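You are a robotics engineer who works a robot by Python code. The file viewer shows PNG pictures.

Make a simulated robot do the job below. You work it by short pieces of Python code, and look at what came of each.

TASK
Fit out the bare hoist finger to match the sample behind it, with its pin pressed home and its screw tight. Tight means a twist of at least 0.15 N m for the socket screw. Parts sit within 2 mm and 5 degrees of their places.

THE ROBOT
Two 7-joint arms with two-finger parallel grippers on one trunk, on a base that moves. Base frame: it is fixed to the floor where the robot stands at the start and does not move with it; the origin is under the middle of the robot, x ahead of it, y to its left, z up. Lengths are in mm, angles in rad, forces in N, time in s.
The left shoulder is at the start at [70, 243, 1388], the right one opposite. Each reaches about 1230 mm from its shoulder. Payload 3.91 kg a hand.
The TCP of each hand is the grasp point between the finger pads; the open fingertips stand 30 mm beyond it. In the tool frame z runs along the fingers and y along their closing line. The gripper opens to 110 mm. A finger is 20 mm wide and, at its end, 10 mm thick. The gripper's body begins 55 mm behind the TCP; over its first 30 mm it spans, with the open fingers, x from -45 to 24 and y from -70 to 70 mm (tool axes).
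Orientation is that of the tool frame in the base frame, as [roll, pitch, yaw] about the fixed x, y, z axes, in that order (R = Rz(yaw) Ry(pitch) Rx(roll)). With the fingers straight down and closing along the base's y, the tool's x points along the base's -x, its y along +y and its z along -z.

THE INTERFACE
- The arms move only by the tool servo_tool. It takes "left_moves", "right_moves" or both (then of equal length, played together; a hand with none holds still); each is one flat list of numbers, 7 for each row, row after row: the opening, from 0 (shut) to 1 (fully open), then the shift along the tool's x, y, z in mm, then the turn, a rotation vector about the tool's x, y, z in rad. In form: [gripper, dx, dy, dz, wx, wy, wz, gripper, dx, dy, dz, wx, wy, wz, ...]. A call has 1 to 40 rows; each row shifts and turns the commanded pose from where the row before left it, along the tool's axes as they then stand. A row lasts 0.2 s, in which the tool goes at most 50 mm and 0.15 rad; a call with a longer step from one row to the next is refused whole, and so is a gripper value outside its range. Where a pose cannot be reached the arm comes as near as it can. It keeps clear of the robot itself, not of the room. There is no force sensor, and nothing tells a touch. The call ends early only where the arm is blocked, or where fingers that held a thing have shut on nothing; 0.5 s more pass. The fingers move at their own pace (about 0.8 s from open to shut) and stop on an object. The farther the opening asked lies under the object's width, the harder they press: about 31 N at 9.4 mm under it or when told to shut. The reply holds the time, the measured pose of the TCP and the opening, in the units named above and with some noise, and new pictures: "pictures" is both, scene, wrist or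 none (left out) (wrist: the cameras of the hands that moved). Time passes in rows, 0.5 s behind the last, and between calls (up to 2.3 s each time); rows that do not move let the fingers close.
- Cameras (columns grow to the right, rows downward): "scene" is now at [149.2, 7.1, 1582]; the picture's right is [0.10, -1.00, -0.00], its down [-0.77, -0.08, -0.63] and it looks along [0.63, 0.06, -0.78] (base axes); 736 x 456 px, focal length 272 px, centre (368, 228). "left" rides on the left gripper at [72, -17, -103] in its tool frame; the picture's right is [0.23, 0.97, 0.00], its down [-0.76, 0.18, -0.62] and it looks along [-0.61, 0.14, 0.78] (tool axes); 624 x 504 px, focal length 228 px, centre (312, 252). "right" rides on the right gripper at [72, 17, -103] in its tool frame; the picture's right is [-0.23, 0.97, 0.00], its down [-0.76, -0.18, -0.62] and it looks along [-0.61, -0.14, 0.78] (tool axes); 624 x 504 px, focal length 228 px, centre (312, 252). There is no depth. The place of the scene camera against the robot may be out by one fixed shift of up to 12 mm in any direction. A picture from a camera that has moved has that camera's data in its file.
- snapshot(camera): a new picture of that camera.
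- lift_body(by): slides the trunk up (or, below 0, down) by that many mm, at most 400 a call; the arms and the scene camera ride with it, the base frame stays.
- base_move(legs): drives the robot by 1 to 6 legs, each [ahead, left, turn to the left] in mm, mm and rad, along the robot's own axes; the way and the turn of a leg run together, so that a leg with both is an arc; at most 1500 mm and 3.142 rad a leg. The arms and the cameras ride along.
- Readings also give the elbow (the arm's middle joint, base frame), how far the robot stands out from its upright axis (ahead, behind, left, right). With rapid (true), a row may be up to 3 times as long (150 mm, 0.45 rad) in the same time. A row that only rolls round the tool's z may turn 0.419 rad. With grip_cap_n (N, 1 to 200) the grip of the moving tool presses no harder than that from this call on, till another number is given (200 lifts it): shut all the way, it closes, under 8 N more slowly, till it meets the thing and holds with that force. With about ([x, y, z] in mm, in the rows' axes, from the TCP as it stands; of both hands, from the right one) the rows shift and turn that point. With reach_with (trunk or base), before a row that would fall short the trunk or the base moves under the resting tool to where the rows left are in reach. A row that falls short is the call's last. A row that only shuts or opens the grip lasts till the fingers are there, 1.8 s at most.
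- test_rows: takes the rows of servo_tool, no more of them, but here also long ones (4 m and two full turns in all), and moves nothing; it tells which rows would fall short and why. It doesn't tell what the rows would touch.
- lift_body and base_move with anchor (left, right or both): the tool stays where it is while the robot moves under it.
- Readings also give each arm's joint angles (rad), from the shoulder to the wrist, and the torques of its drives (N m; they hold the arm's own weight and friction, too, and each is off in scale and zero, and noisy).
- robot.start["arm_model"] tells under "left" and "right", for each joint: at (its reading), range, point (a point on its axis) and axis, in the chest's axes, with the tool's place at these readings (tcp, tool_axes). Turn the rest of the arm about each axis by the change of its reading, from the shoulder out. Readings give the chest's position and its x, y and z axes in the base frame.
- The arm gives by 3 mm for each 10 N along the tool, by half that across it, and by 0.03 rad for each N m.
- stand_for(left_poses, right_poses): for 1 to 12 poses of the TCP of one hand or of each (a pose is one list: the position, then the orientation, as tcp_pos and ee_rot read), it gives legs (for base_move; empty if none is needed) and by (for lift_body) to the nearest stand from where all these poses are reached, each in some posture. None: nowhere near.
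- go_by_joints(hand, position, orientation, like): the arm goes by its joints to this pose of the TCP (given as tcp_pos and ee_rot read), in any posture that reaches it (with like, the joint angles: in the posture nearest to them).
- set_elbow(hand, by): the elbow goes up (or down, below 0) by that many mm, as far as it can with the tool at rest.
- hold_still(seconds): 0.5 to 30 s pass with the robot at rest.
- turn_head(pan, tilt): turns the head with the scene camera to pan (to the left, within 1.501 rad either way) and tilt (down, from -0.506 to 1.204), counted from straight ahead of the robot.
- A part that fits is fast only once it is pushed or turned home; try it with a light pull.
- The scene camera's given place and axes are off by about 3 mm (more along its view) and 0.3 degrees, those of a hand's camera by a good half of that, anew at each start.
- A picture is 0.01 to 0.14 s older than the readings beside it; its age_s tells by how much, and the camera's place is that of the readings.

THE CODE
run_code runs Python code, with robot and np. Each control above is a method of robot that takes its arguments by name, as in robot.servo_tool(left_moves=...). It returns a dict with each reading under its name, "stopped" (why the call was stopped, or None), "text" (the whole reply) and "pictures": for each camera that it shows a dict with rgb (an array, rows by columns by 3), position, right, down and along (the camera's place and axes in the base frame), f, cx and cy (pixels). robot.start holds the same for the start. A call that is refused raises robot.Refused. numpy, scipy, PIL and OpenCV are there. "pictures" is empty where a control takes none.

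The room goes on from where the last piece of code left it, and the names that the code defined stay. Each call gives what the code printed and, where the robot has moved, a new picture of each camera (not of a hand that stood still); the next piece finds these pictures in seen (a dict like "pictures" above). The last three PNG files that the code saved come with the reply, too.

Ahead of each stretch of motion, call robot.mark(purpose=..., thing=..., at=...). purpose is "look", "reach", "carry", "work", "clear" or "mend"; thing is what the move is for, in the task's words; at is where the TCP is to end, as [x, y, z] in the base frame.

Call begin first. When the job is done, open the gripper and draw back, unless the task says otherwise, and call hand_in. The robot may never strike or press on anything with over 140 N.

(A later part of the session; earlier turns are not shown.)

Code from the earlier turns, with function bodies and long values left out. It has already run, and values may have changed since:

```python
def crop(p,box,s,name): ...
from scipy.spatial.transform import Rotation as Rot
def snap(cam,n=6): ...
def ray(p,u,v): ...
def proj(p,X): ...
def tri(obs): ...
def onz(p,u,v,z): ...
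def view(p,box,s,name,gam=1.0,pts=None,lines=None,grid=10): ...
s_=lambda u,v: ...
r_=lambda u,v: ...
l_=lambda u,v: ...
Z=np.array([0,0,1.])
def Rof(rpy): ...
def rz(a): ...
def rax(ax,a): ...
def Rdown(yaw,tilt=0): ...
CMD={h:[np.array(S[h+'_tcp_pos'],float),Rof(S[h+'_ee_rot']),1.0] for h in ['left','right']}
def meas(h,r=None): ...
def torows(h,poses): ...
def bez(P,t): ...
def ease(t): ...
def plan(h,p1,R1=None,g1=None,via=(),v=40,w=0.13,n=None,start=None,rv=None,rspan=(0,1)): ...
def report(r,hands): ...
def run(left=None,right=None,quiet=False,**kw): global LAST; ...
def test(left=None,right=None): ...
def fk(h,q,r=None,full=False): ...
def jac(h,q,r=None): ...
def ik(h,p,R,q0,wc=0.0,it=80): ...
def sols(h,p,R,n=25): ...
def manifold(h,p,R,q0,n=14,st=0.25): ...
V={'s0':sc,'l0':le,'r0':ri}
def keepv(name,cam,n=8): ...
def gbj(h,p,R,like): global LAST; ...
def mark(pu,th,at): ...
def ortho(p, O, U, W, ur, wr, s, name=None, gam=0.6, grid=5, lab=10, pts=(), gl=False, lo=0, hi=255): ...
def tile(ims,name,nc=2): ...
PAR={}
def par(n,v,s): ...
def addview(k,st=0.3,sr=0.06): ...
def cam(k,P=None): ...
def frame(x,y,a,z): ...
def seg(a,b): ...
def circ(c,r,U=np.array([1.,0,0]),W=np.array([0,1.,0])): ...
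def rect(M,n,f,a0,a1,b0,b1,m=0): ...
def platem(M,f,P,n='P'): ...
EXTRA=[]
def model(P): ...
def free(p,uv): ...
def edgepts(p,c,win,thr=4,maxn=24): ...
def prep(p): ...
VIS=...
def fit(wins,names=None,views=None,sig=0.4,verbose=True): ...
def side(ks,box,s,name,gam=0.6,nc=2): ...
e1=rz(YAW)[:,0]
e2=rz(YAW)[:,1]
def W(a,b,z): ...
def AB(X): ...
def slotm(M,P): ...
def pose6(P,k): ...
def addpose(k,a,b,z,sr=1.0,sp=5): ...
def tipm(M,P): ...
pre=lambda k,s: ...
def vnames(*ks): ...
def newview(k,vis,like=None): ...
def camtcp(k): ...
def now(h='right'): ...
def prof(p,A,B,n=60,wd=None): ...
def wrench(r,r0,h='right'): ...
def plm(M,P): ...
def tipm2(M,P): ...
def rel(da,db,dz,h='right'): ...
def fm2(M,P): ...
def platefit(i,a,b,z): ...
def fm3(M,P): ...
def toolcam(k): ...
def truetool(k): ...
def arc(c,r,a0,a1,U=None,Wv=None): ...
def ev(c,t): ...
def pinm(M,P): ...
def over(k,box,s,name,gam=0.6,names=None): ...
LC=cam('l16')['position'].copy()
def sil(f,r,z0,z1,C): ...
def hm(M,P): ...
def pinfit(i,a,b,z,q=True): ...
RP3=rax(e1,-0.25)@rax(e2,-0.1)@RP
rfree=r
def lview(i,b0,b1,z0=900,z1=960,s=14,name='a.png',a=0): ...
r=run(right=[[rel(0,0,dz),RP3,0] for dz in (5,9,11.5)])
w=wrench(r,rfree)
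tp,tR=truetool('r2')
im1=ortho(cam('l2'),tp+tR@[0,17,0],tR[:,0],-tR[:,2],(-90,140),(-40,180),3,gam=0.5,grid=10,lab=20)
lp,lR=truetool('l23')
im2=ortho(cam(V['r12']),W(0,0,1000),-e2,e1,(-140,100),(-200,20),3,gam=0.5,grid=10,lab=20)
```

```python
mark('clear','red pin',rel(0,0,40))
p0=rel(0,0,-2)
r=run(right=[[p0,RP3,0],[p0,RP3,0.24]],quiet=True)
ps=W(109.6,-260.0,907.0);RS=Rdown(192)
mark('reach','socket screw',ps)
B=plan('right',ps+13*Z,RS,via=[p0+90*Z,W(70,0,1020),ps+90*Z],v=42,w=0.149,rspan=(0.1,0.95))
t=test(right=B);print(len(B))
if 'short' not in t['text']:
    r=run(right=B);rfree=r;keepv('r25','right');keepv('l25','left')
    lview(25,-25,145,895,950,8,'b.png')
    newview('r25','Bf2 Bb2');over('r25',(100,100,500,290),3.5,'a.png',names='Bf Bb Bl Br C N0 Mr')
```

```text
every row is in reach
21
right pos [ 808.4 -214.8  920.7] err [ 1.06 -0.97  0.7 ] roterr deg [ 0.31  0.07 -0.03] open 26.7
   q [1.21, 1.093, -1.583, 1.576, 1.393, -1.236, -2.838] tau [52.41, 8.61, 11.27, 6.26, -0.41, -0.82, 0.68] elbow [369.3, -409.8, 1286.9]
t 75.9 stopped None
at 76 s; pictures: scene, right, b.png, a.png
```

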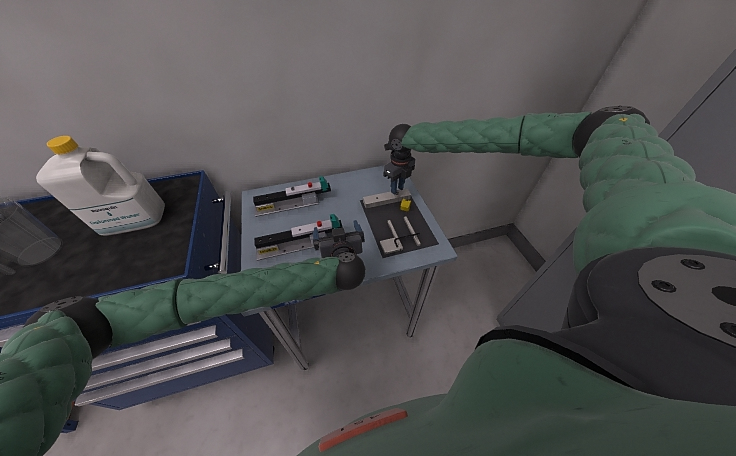

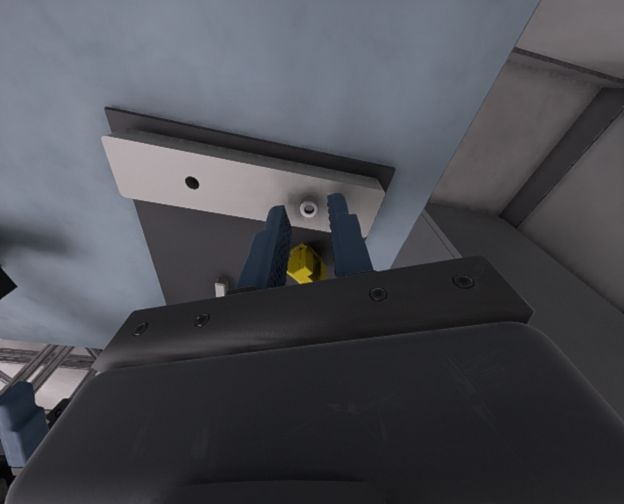

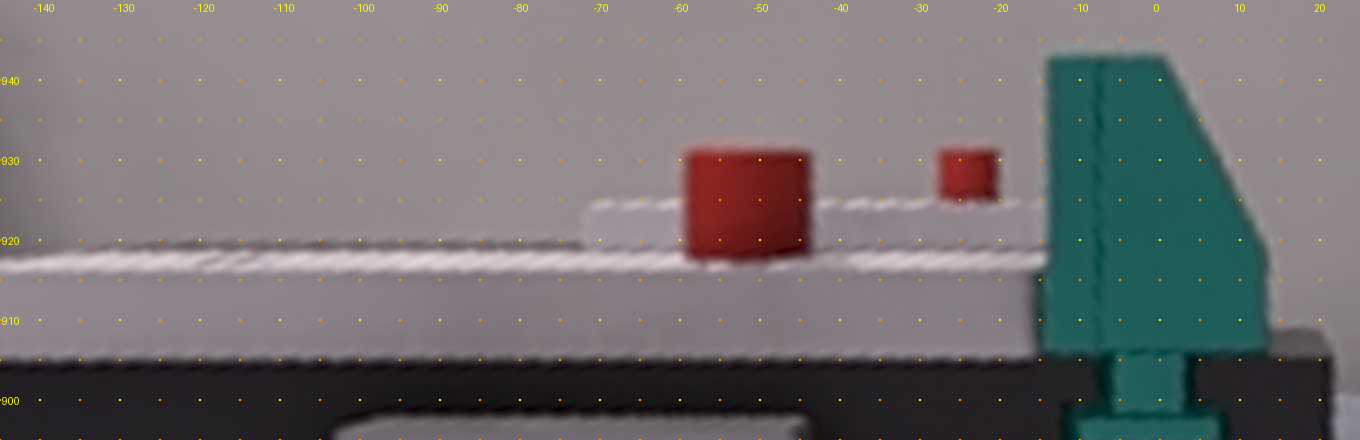

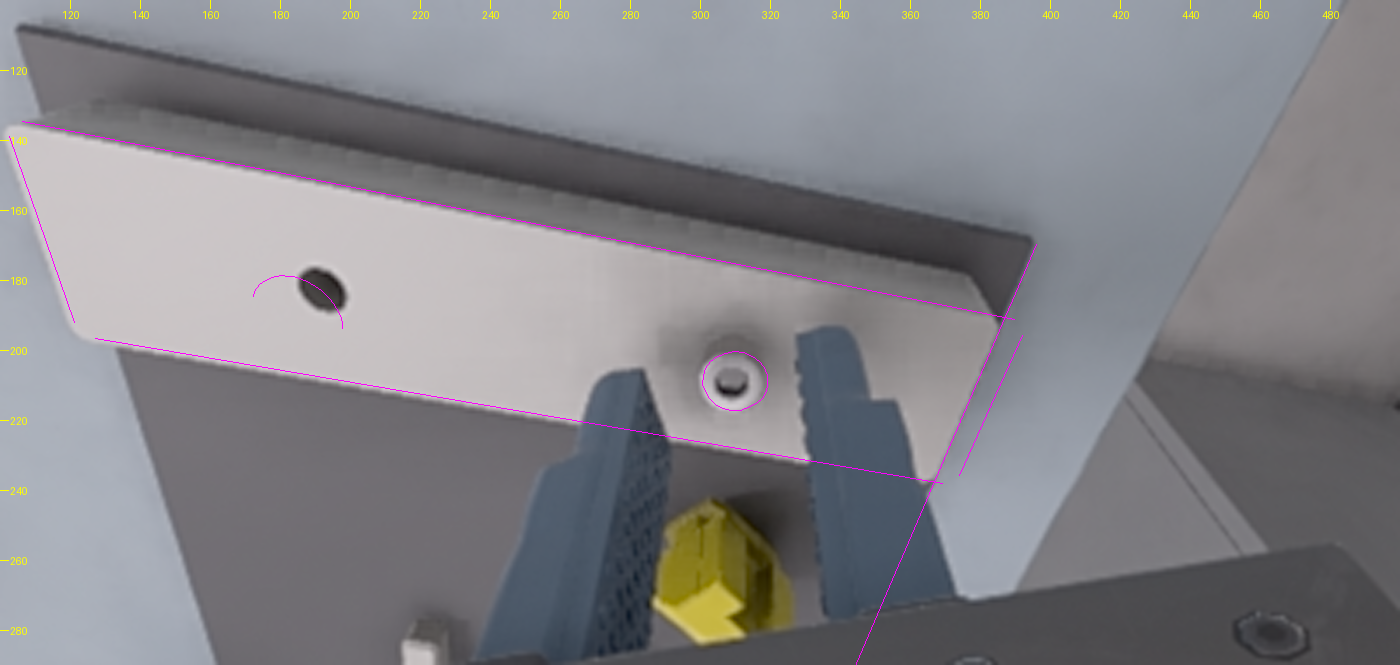

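```python
def bm(M,P):
    M['Nh']=circ(W(P['Na'],P['Nb'],P['Bz']),4.3)
    c=W(P['Ca'],P['Cb'],P['Cz']);M['C1']=arc(c,P['Cd']/2,-40,90);M['Ck']=circ(c,3.3)
EXTRA.append(bm)
VIS['r25']='Bf Bb Bl Nh C1 Ck';fit([2.5,1.5,1.2],vnames('r25'),['r25'])
tp,tR=truetool('r25');print(AB(tp),AB(W(PAR['Ca'],PAR['Cb'],PAR['Cz']))-AB(tp),tR.T@(W(PAR['Ca'],PAR['Cb'],PAR['Cz'])-tp),np.degrees(Rot.from_matrix(tR@RS.T).as_rotvec()))
over('r25',(270,180,350,240),12,'a.png')
```

```text
r25 Bf:-0.11 Bb:0.02 Bl:0.02 Nh:0.10 C1:-0.12 Ck:0.17 | rms 0.23
r25t0=0.11(0.25) r25t1=-0.79(0.24) r25t2=-0.35(0.22) r25r0=-0.02(0.08) r25r1=-0.04(0.09) r25r2=-0.02(0.05)
[ 111.79 -260.29  921.62] [ -2.    -0.06 -36.21] [-1.79 -0.61 36.22] [0.21 0.13 0.02]
at 76 s; pictures: a.png
```

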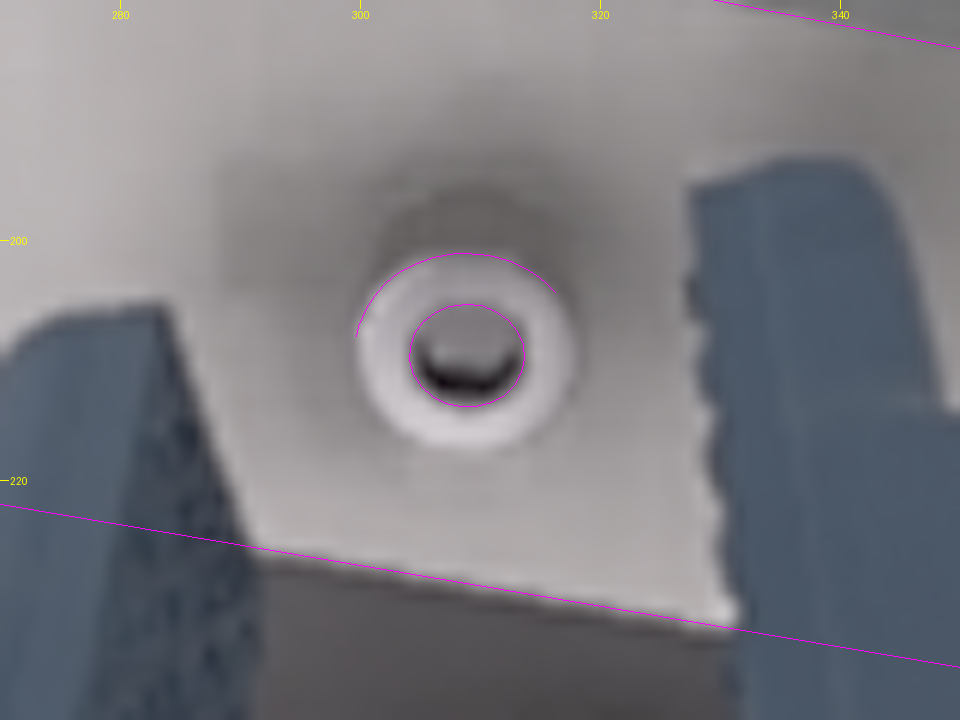

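```python
ps=rel(-1.9,-0.1,-12.9);RS2=rax([1,0,0],-0.15)@rax([0,1,0],-0.1)@RS
r=run(right=plan('right',ps,RS2,n=3)+[[ps,RS2,0.24],[ps,RS2,0]]);print(wrench(r,rfree));keepv('r26','right')
if 10<r['right_opening']<14.5:
    ph=W(-1,115.3,971.5);RH=Rdown(222)
    mark('carry','socket screw',W(-1,115.3,953))
    up=[[ps+z*Z,RS2,0] for z in (4,12,22,34)]
    B=up+plan('right',ph,RH,0,via=[ps+120*Z,W(70,90,1025),ph+25*Z],v=45,start=up[-1])
    t=test(right=B)
    if 'short' not in t['text']:
        r=run(right=B);rfree=r;keepv('r27','right');keepv('l27','left')
        side(['r26','r27'],(260,160,360,250),6.5,'b.png')
        lview(27,80,150,900,960,15)
```

```text
right pos [ 806.6 -213.2  906.6] err [ 1.14  0.33 -0.5 ] roterr deg [-0.02 -0.11 -0.03] open 11.2
   q [1.194, 1.089, -1.587, 1.571, 1.377, -1.213, -2.831] tau [51.53, 8.08, 10.86, 6.25, -0.37, -0.76, 0.59] elbow [372.2, -407.0, 1284.4]
t 77.3 stopped None
[ 0.57  0.31 -1.32  0.04  0.11  0.09]
every row is in reach
right pos [779.9 176.7 972.5] err [1.01 0.31 1.  ] roterr deg [0.2  0.26 0.11] open 11.1
   q [1.293, 0.674, -1.621, 1.796, 1.3, -1.401, -2.724] tau [62.99, -0.12, 11.55, 8.27, -0.47, -0.88, 0.55] elbow [538.3, -255.1, 1262.2]
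t 82.4 stopped None
at 82 s; pictures: scene, right, b.png, a.png
```

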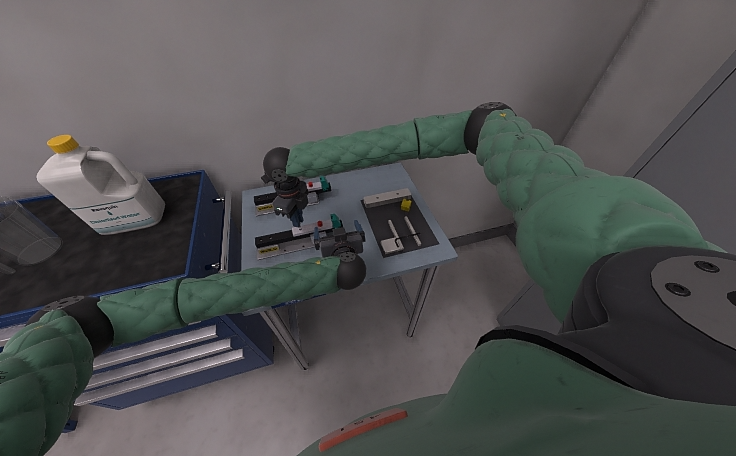

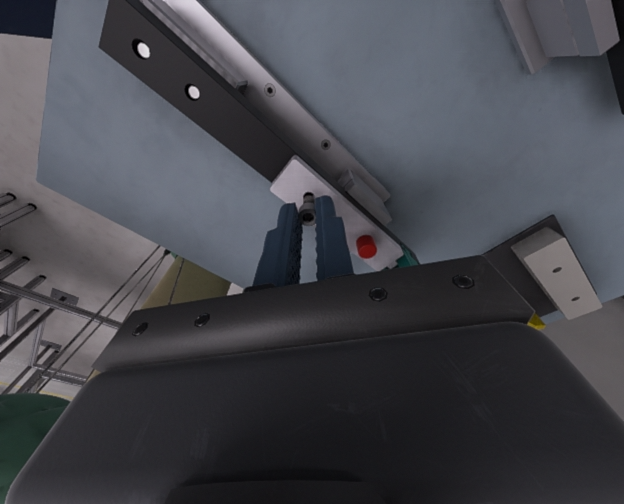

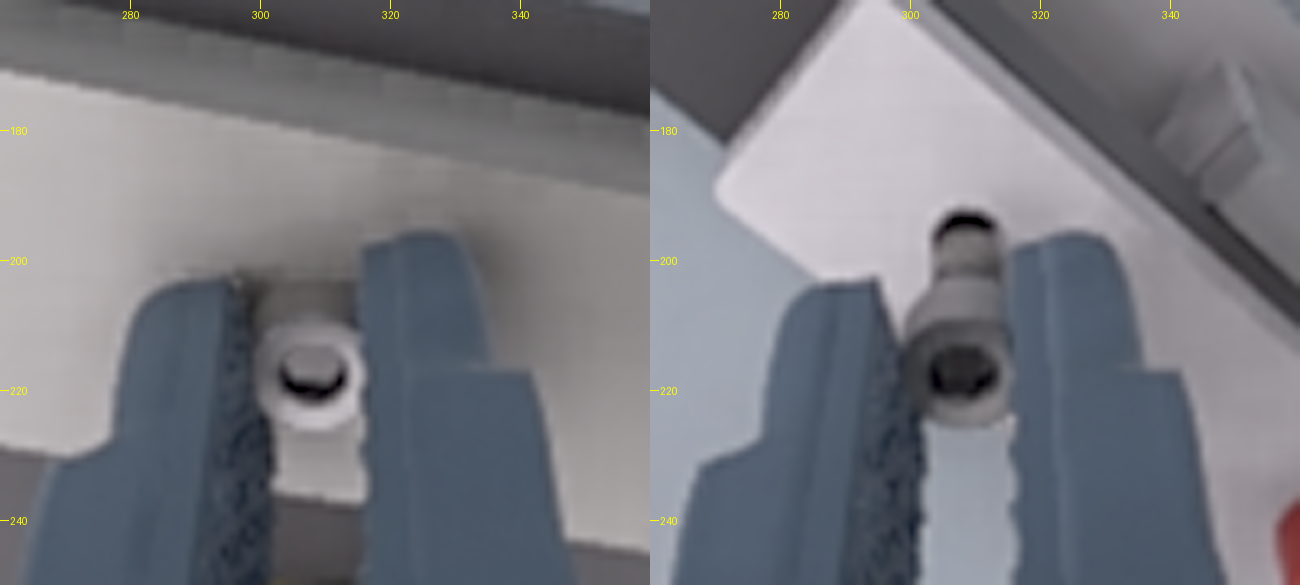

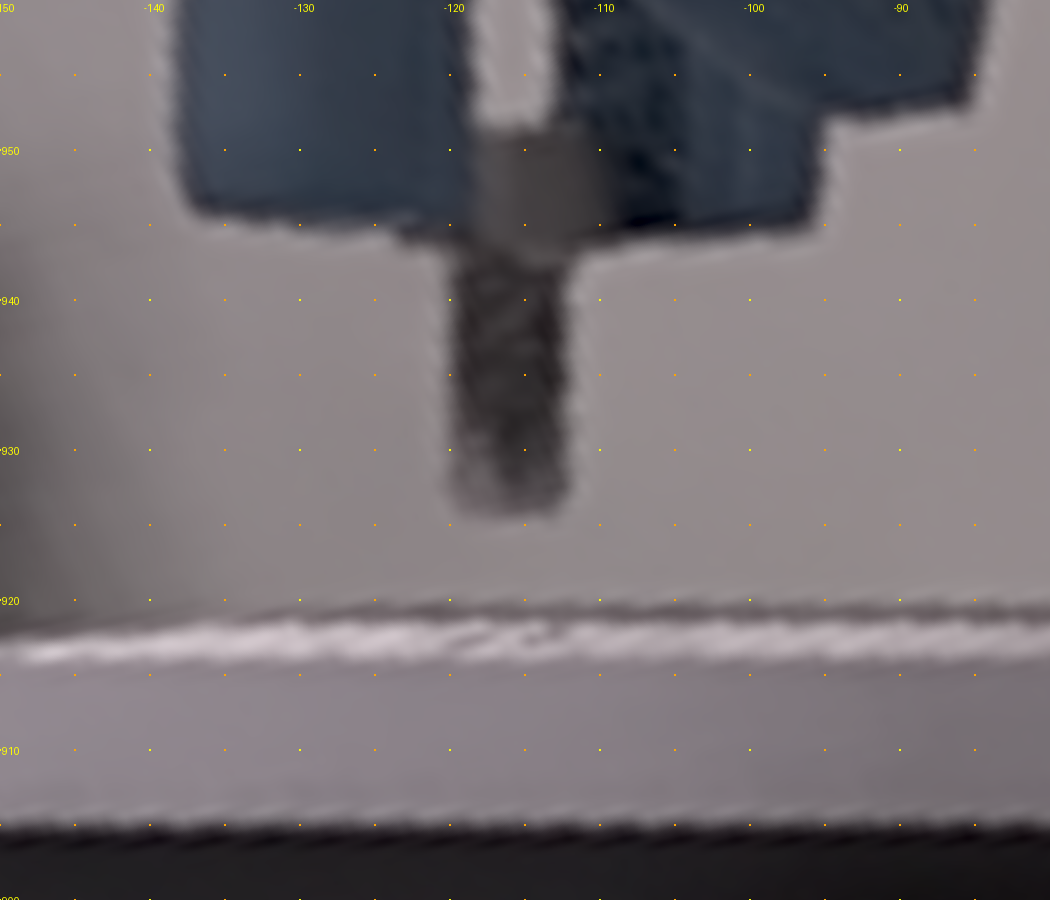

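```python
par('Ksd',7.9,.5);addpose('K',0,116,943.5)
def km(M,P):
    f=pose6(P,'K');U=f(1,0)-f(0,0);Wv=f(0,1)-f(0,0)
    M['Ks0'],M['Ks1']=sil(f,P['Ksd']/2,-15,-2.5,LC);M['Ke']=seg(f(1.2,-2.2,-18),f(-1.2,2.2,-18));M['Kt']=seg(f(1,-1.7,8),f(-1,1.7,8))
    M['Kk']=circ(f(0,0,8),3.3,U,Wv)
    g=pose6(P,'Q');w=P['Pw']/2
    M['Qfr']=seg(g(-w,38),g(-w,55));M['Qbk']=seg(g(w,-50),g(w,55))
EXTRA.append(km)
def scrfit(i,z,q=True):
    nm=addpose('K',0,115.5,z,sr=.6)+['Ksd']+(['Qa','Qb','Qrz'] if q else [])
    newview(f'r{i}','Ff4 Qfr Qbk Qr');newview(f'l{i}','Fu Fu2 Fev Ml Gtop Qev','l21')
    fit([3,2,1.2],vnames(f'r{i}',f'l{i}'),[f'r{i}',f'l{i}'],verbose=False)
    tp,tR=truetool(f'r{i}');PAR['Ka'],PAR['Kb']=AB(tp)[:2]
    VIS[f'r{i}']+=' Kk';VIS[f'l{i}']+=' Ks0 Ks1 Ke Kt'
    fit([2.5,1.5,1.2],nm+vnames(f'r{i}',f'l{i}'),[f'r{i}',f'l{i}'])
    tp,tR=truetool(f'r{i}');print('tool',AB(tp),'cmd',AB(CMD['right'][0]),'screw in tool',tR.T@(pose6(PAR,'K')(0,0,4)-tp))
    print('screw end',AB(pose6(PAR,'K')(0,0,-18)),'plate hole',AB(pose6(PAR,'Q')(0,PAR['Ph'])),'finger hole',AB(frame(PAR['Fx'],PAR['Fy'],PAR['Fa'],PAR['Fz'])(0,PAR['Fb2'])))
    over(f'r{i}',(180,100,400,270),6,'a.png',names=VIS[f'r{i}']+' Qh2');over(f'l{i}',(400,140,520,240),9,'b.png')
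    del VIS[f'r{i}'],VIS[f'l{i}']
scrfit(27,943.5)
```

```text
r27 Ff4:-0.03 Qfr:-0.44 Qbk:0.05 Qr:-0.12 Kk:0.03 | rms 0.29
l27 Fu:-0.06 Fu2:0.03 Fev:-0.01 Ml:-0.06 Gtop:-0.08 Qev:0.08 Ks0:0.17 Ks1:-0.02 Ke:-0.07 Kt:0.10 | rms 0.12
Ka=0.56(0.23) Kb=116.65(0.34) Kz=943.61(0.18) Kra=-0.50(0.50) Krb=-0.36(0.56) Krz=0.00(0.60) Ksd=6.86(0.17) Qa=1.09(0.22) Qb=84.13(0.34) Qrz=0.26(0.14) r27t0=-0.07(0.41) r27t1=-1.55(0.39) r27t2=0.40(0.65) r27r0=-0.00(0.09) r27r1=0.01(0.09) r27r2=0.10(0.08) l27t0=0.67(0.33) l27t1=0.39(0.29) l27t2=0.74(0.28) l27r0=-0.19(0.03) l27r1=-0.06(0.08) l27r2=0.03(0.08)
tool [  0.47 116.15 973.11] cmd [ -1.  115.3 971.5] screw in tool [ 0.52 -0.16 25.5 ]
screw end [  0.67 116.49 925.61] plate hole [  0.95 116.14 917.27] finger hole [  0.04 115.34 907.29]
at 82 s; pictures: a.png, b.png
```

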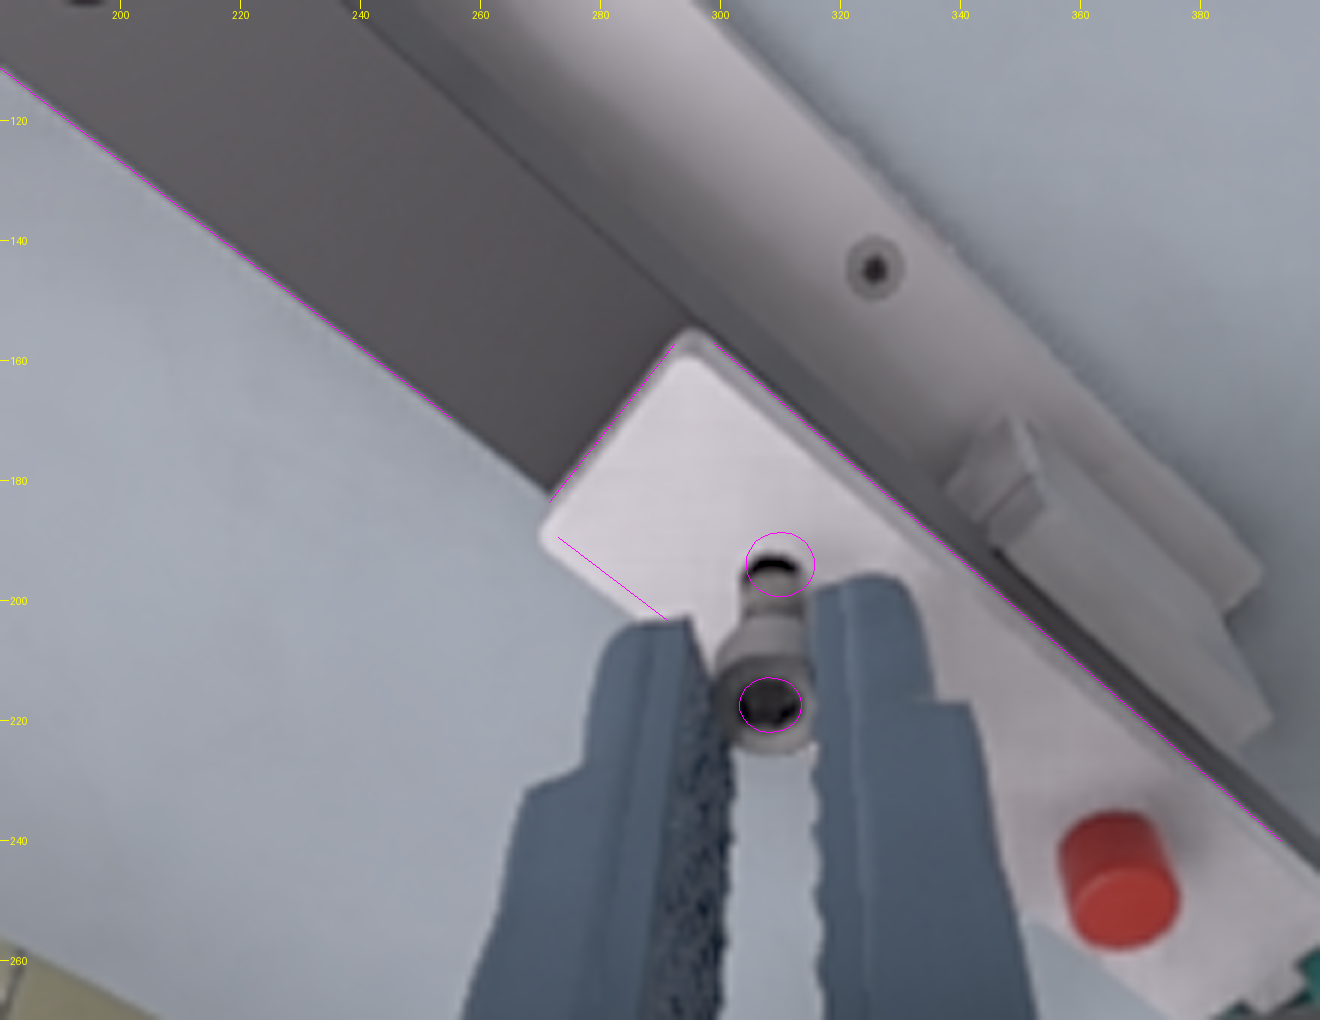

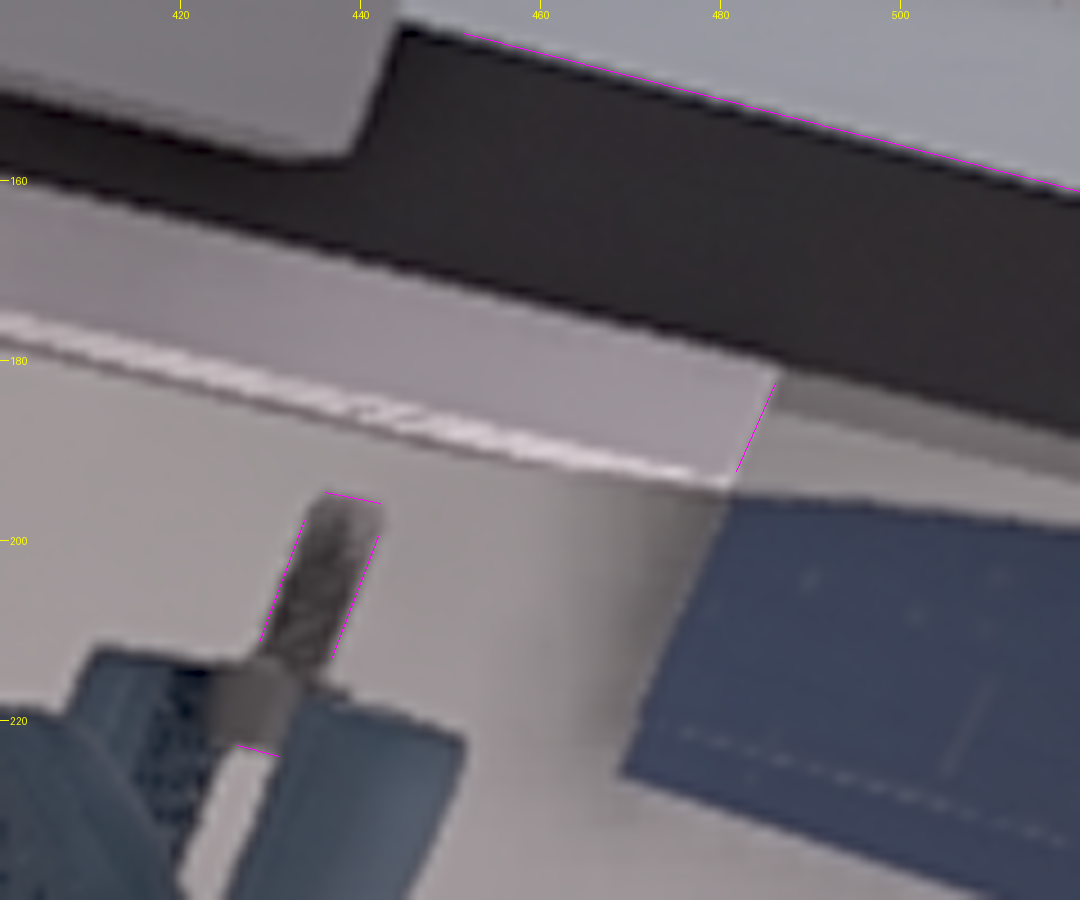

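```python
print(AB(onz(cam('l0'),357.7,77.8,907.3)),AB(onz(cam('l0'),375,88.7,907.3)),AB(onz(cam('l0'),391.5,84,907.3)))
for n,v in dict(Fb3=208,Fb4=238,Fd3=9.5,Fl=258).items(): par(n,v,3)
def km2(M,P):
    f=frame(P['Fx'],P['Fy'],P['Fa'],P['Fz']);w=P['Fw']/2
    M['Fh3']=circ(f(0,P['Fb3']),P['Fd3']/2);M['Fh4']=circ(f(0,P['Fb4']),P['Fd3']/2);M['Fl']=seg(f(-w,P['Fl']),f(w,P['Fl']))
    g=pose6(P,'Q');w=P['Pw']/2
    M['Qbkl']=seg(g(w-.1,-50,-9),g(w-.1,55,-9));M['Qrl']=seg(g(-12,-P['Pl0'],-9),g(12,-P['Pl0'],-9))
    M['Qh2a']=arc(g(0,P['Ph']),P['Pd2']/2,-10,110)
    M['Pin']=arc(f(0,P['Fb1'],23.3),P['Nd']/2,170,340)
EXTRA.append(km2)
VIS['l0']+=' Fl';VIS['l1']+=' Fl';VIS['l2']+=' Fl Fh3 Fh4';VIS['r1']+=' Fl'
fit([3,2,1.2],['Fb3','Fb4','Fd3','Fl'],['l0','l1','l2','r1'],verbose=False);print([PAR[n] for n in ['Fb3','Fb4','Fd3','Fl']])
addpose('Q',0,83.2,917.3,sr=.4,sp=.4)
def scrfit(i,z,q=True):
    nm=addpose('K',0,115.5,z,sr=.6)+['Ksd']+(['Qa','Qb','Qrz'] if q else [])
    newview(f'r{i}','Ff4 Fb4 Fl Qfr Qbkl Qrl Pin');newview(f'l{i}','Fu Fu2 Fev Ml Gtop Qev','l21')
    fit([3,2,1.2],vnames(f'r{i}',f'l{i}'),[f'r{i}',f'l{i}'],verbose=False)
    tp,tR=truetool(f'r{i}');PAR['Ka'],PAR['Kb']=AB(tp)[:2]
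    VIS[f'r{i}']+=' Kk'+(' Qh2a' if q else '');VIS[f'l{i}']+=' Ks0 Ks1 Ke Kt'
    fit([2.5,1.5,1.2],nm+vnames(f'r{i}',f'l{i}'),[f'r{i}',f'l{i}'])
    tp,tR=truetool(f'r{i}');print('tool',AB(tp),'cmd',AB(CMD['right'][0]),'screw in tool',tR.T@(pose6(PAR,'K')(0,0,4)-tp))
    print('screw end',AB(pose6(PAR,'K')(0,0,-18)),'plate hole',AB(pose6(PAR,'Q')(0,PAR['Ph'])),'finger hole',AB(frame(PAR['Fx'],PAR['Fy'],PAR['Fa'],PAR['Fz'])(0,PAR['Fb2'])))
    over(f'r{i}',(90,0,400,270),4,'a.png',names=VIS[f'r{i}']+' Qh2 Fh3 Fh4');over(f'l{i}',(400,140,520,240),9,'b.png')
    del VIS[f'r{i}'],VIS[f'l{i}']
scrfit(27,943.5)
```

```text
[  0.08 210.55 907.3 ] [  0.02 240.26 907.3 ] [-14.8  258.62 907.3 ]
[np.float64(210.20891079722279), np.float64(240.24188257184062), np.float64(8.665079425442077), np.float64(258.2490508400896)]
r27 Ff4:0.48 Fb4:-0.17 Fl:-0.01 Qfr:-0.11 Qbkl:0.06 Qrl:0.39 Pin:0.04 Kk:0.10 Qh2a:-0.32 | rms 0.32
l27 Fu:-0.06 Fu2:0.05 Fev:-0.02 Ml:-0.05 Gtop:-0.07 Qev:0.04 Ks0:0.12 Ks1:-0.06 Ke:-0.12 Kt:0.11 | rms 0.12
Ka=1.11(0.18) Kb=116.86(0.18) Kz=943.62(0.17) Kra=-0.26(0.48) Krb=-0.18(0.56) Krz=0.00(0.60) Ksd=6.87(0.16) Qa=-0.31(0.12) Qb=82.94(0.15) Qrz=0.51(0.11) r27t0=0.88(0.28) r27t1=-1.41(0.33) r27t2=1.13(0.15) r27r0=0.07(0.08) r27r1=0.03(0.09) r27r2=0.26(0.05) l27t0=0.69(0.22) l27t1=0.38(0.29) l27t2=0.76(0.28) l27r0=-0.19(0.03) l27r1=-0.06(0.08) l27r2=0.03(0.07)
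tool [  1.44 116.47 973.81] cmd [ -1.  115.3 971.5] screw in tool [ 0.17 -0.39 26.19]
screw end [  1.17 116.78 925.62] plate hole [ -0.59 114.95 917.3 ] finger hole [  0.04 115.34 907.29]
at 82 s; pictures: a.png, b.png
```

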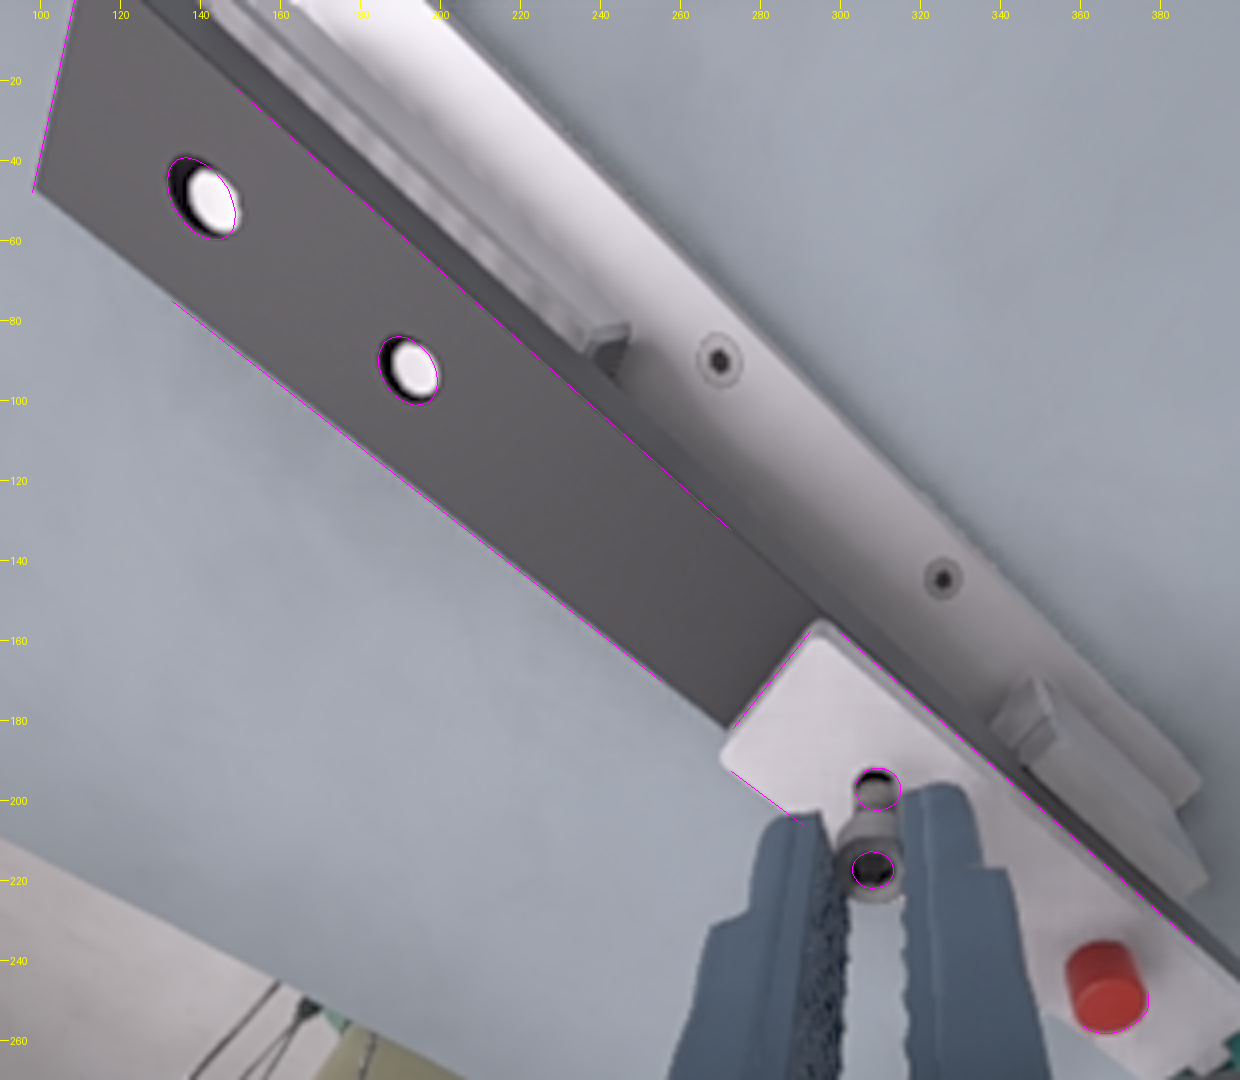

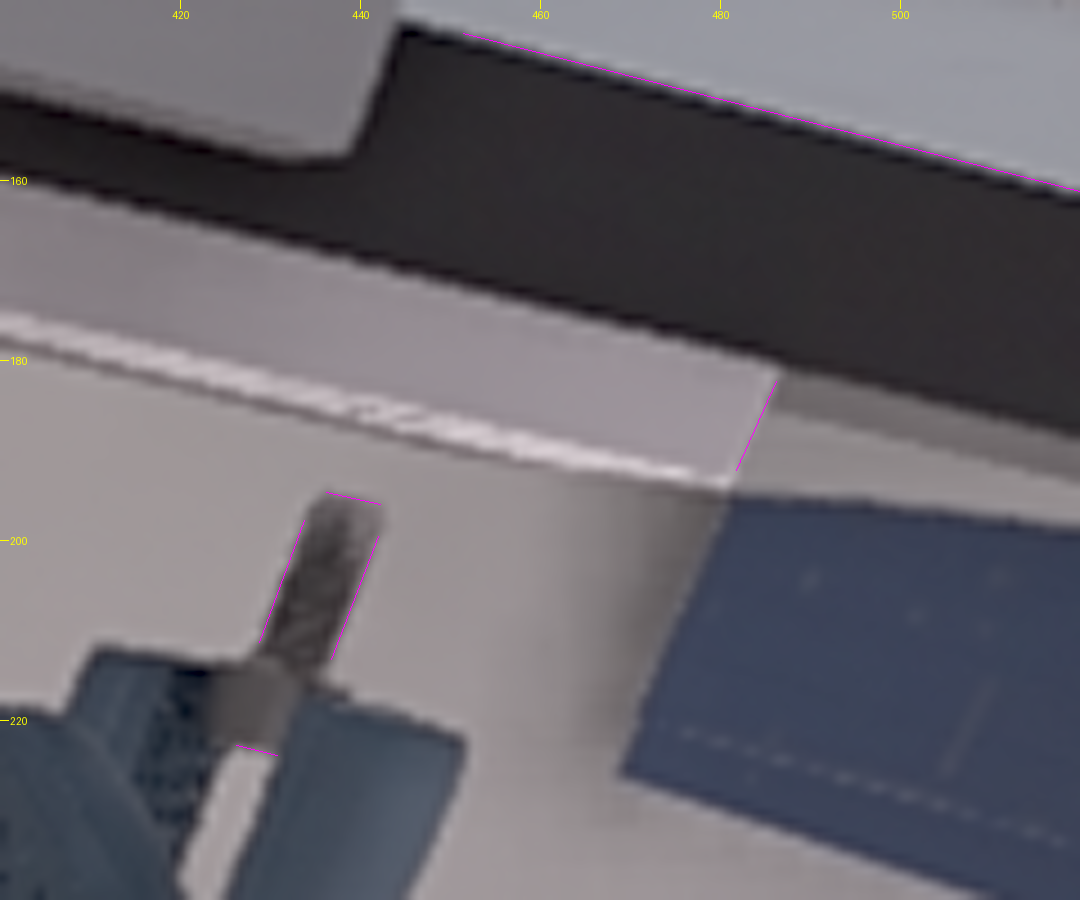

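```python
RH2=rax([1,0,0],-0.1)@rax([0,1,0],-0.2)@RH
r=run(right=plan('right',rel(-1.4,-1.6,-7),RH2,n=3));rfree=r;keepv('r28','right');keepv('l28','left')
scrfit(28,936.6,q=False)
```

```text
right pos [776.8 174.8 965.6] err [-0.38 -0.32  1.1 ] roterr deg [0.03 0.14 0.11] open 11.1
   q [1.285, 0.675, -1.627, 1.799, 1.285, -1.395, -2.721] tau [64.14, 0.19, 11.58, 8.48, -0.35, -0.72, 0.57] elbow [537.0, -255.2, 1261.2]
t 83.2 stopped None
r28 Ff4:0.32 Fb4:-0.23 Fl:-0.01 Qfr:-0.13 Qbkl:0.04 Qrl:-0.09 Pin:0.15 Kk:0.12 | rms 0.26
l28 Fu:-0.06 Fu2:0.05 Fev:-0.04 Ml:-0.05 Gtop:-0.02 Qev:-0.04 Ks0:0.13 Ks1:-0.11 Ke:-0.10 Kt:0.82 | rms 0.18
Ka=-1.26(0.16) Kb=114.59(0.13) Kz=935.55(0.18) Kra=-0.02(0.47) Krb=0.02(0.55) Krz=0.00(0.60) Ksd=6.82(0.16) r28t0=0.45(0.26) r28t1=-0.37(0.24) r28t2=0.76(0.14) r28r0=0.18(0.07) r28r1=0.00(0.09) r28r2=0.17(0.03) l28t0=0.74(0.17) l28t1=0.32(0.29) l28t2=0.84(0.28) l28r0=-0.18(0.03) l28r1=-0.05(0.08) l28r2=0.02(0.07)
tool [ -0.62 114.34 966.53] cmd [ -2.4 113.7 964.5] screw in tool [-0.22 -0.66 26.97]
screw end [ -1.27 114.59 917.55] plate hole [ -0.59 114.95 917.3 ] finger hole [  0.04 115.34 907.29]
at 83 s; pictures: scene, right, a.png, b.png
```

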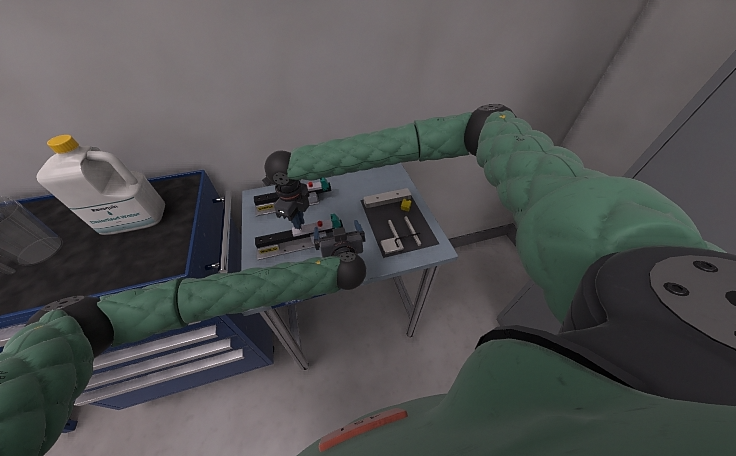

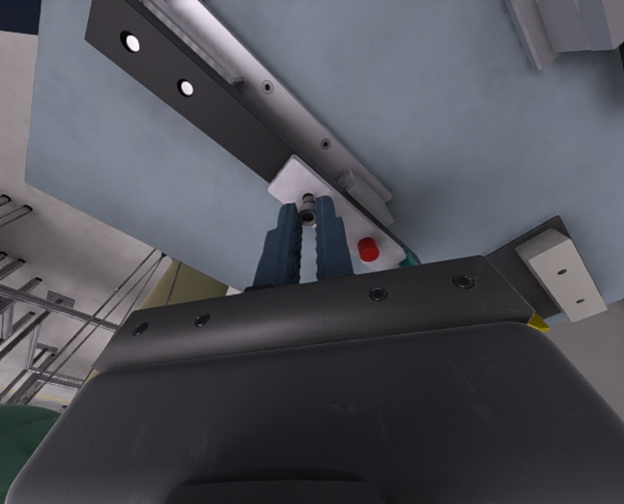

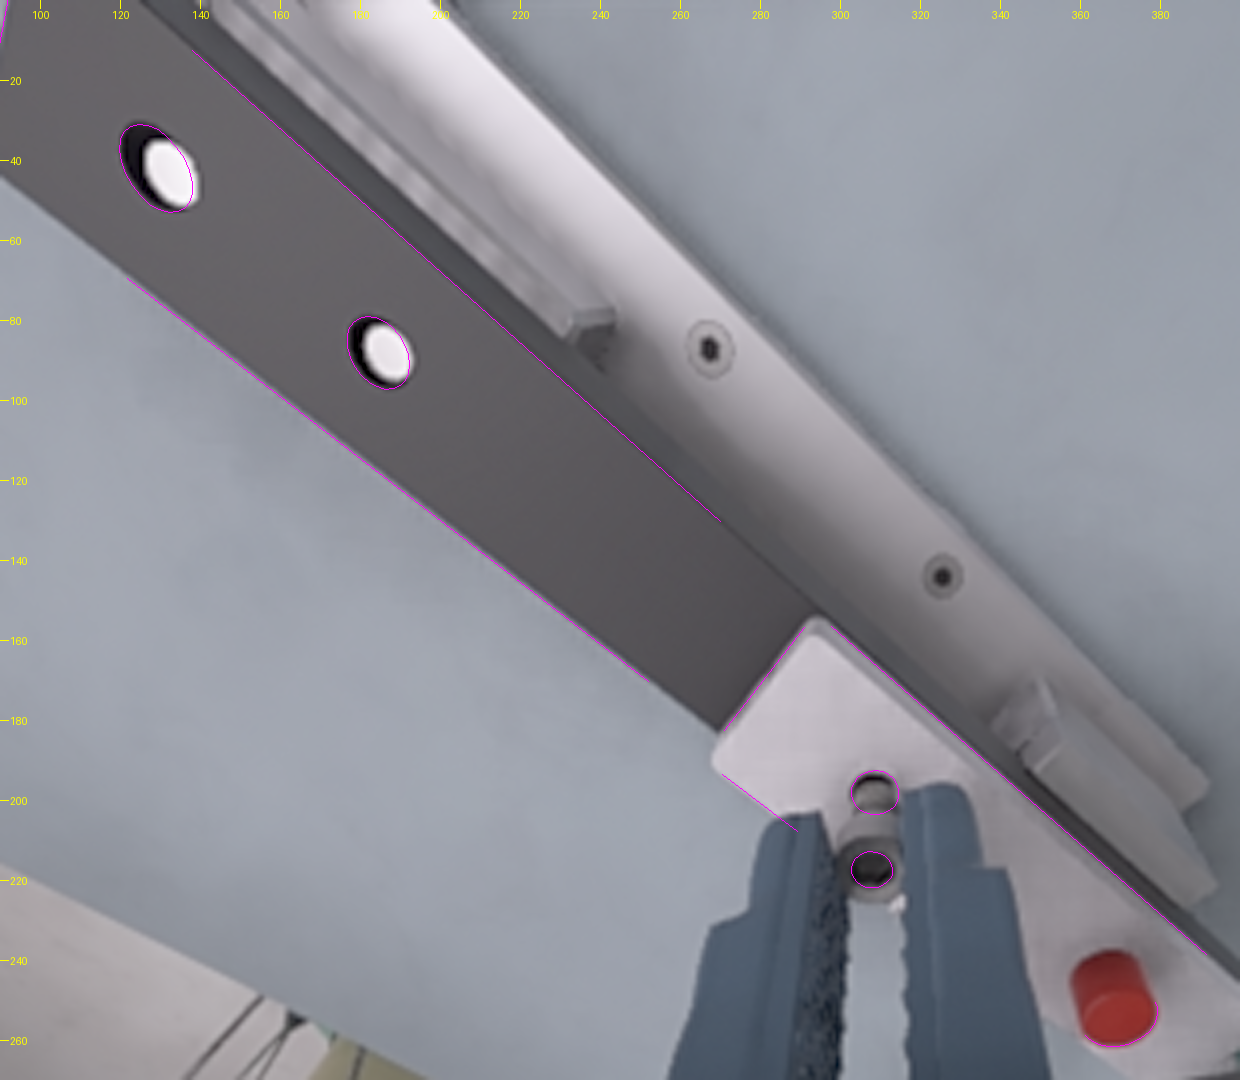

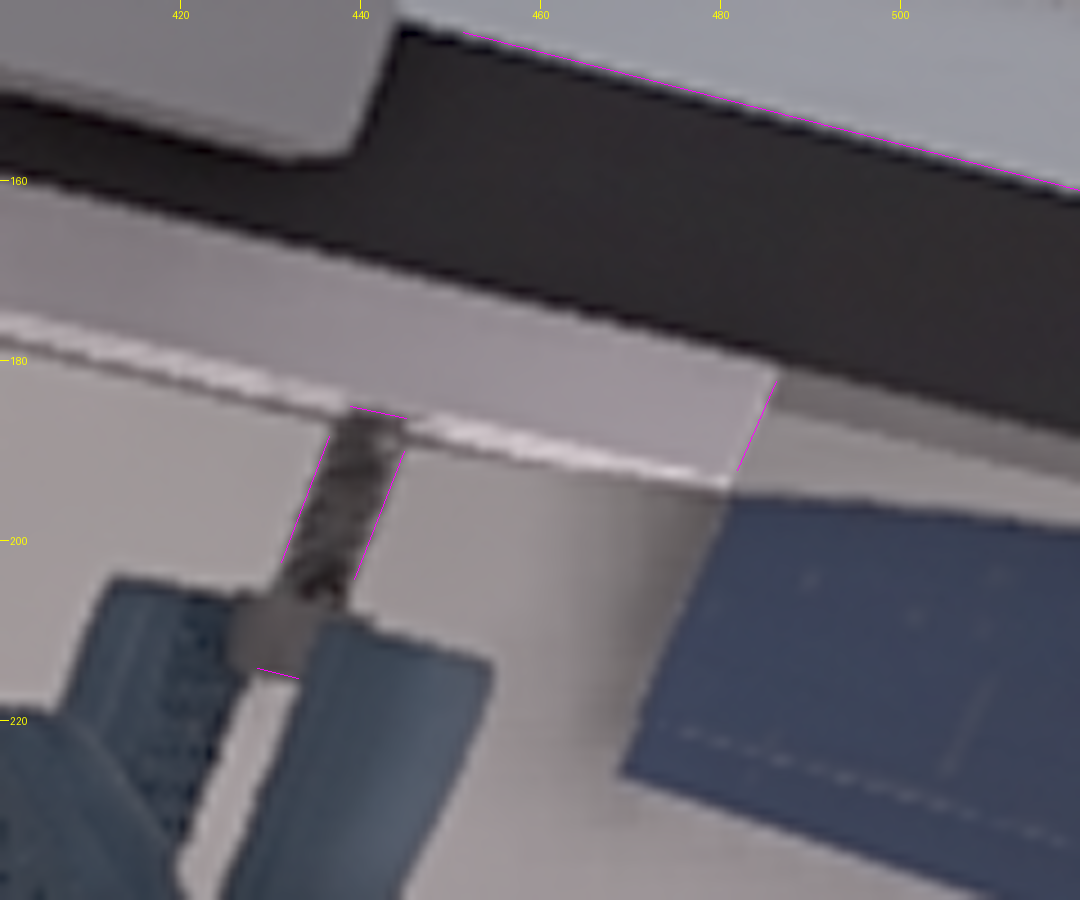

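```python
r=run(right=[[rel(0.4,0.3,dz),RH2,0] for dz in (-1,-3.5,-7)]);w=wrench(r,rfree);print(w)
if abs(w[2])<6:
    r=run(right=[[rel(0.3,0.3,dz),RH2,0] for dz in (-3,-6)]);w=wrench(r,rfree);print(w)
keepv('r29','right');keepv('l29','left');lview(29,85,145,905,950,15);side(['r28','r29'],(260,150,360,240),6.5,'b.png');print(AB(CMD['right'][0]))
```

```text
right pos [778.1 175.4 958.5] err [0.47 0.07 1.  ] roterr deg [ 0.13  0.22 -0.  ] open 11.1
   q [1.278, 0.672, -1.628, 1.791, 1.279, -1.389, -2.723] tau [63.99, -0.59, 10.89, 8.05, -0.36, -0.74, 0.61] elbow [535.2, -255.7, 1258.3]
t 84.2 stopped None
[ 1.02  1.72 -1.44 -0.35  0.17 -0.04]
right pos [778.6 176.8 953.2] err [0.61 1.24 1.7 ] roterr deg [ 0.11  0.05 -0.  ] open 11.1
   q [1.272, 0.67, -1.63, 1.787, 1.272, -1.382, -2.724] tau [63.04, -0.62, 11.93, 8.46, -0.03, -0.79, 0.49] elbow [531.8, -253.0, 1253.3]
t 85.0 stopped None
[ 0.75  1.45 -0.2  -0.27  0.5   0.08]
[ -1.7 114.3 951.5]
at 85 s; pictures: scene, right, a.png, b.png
```

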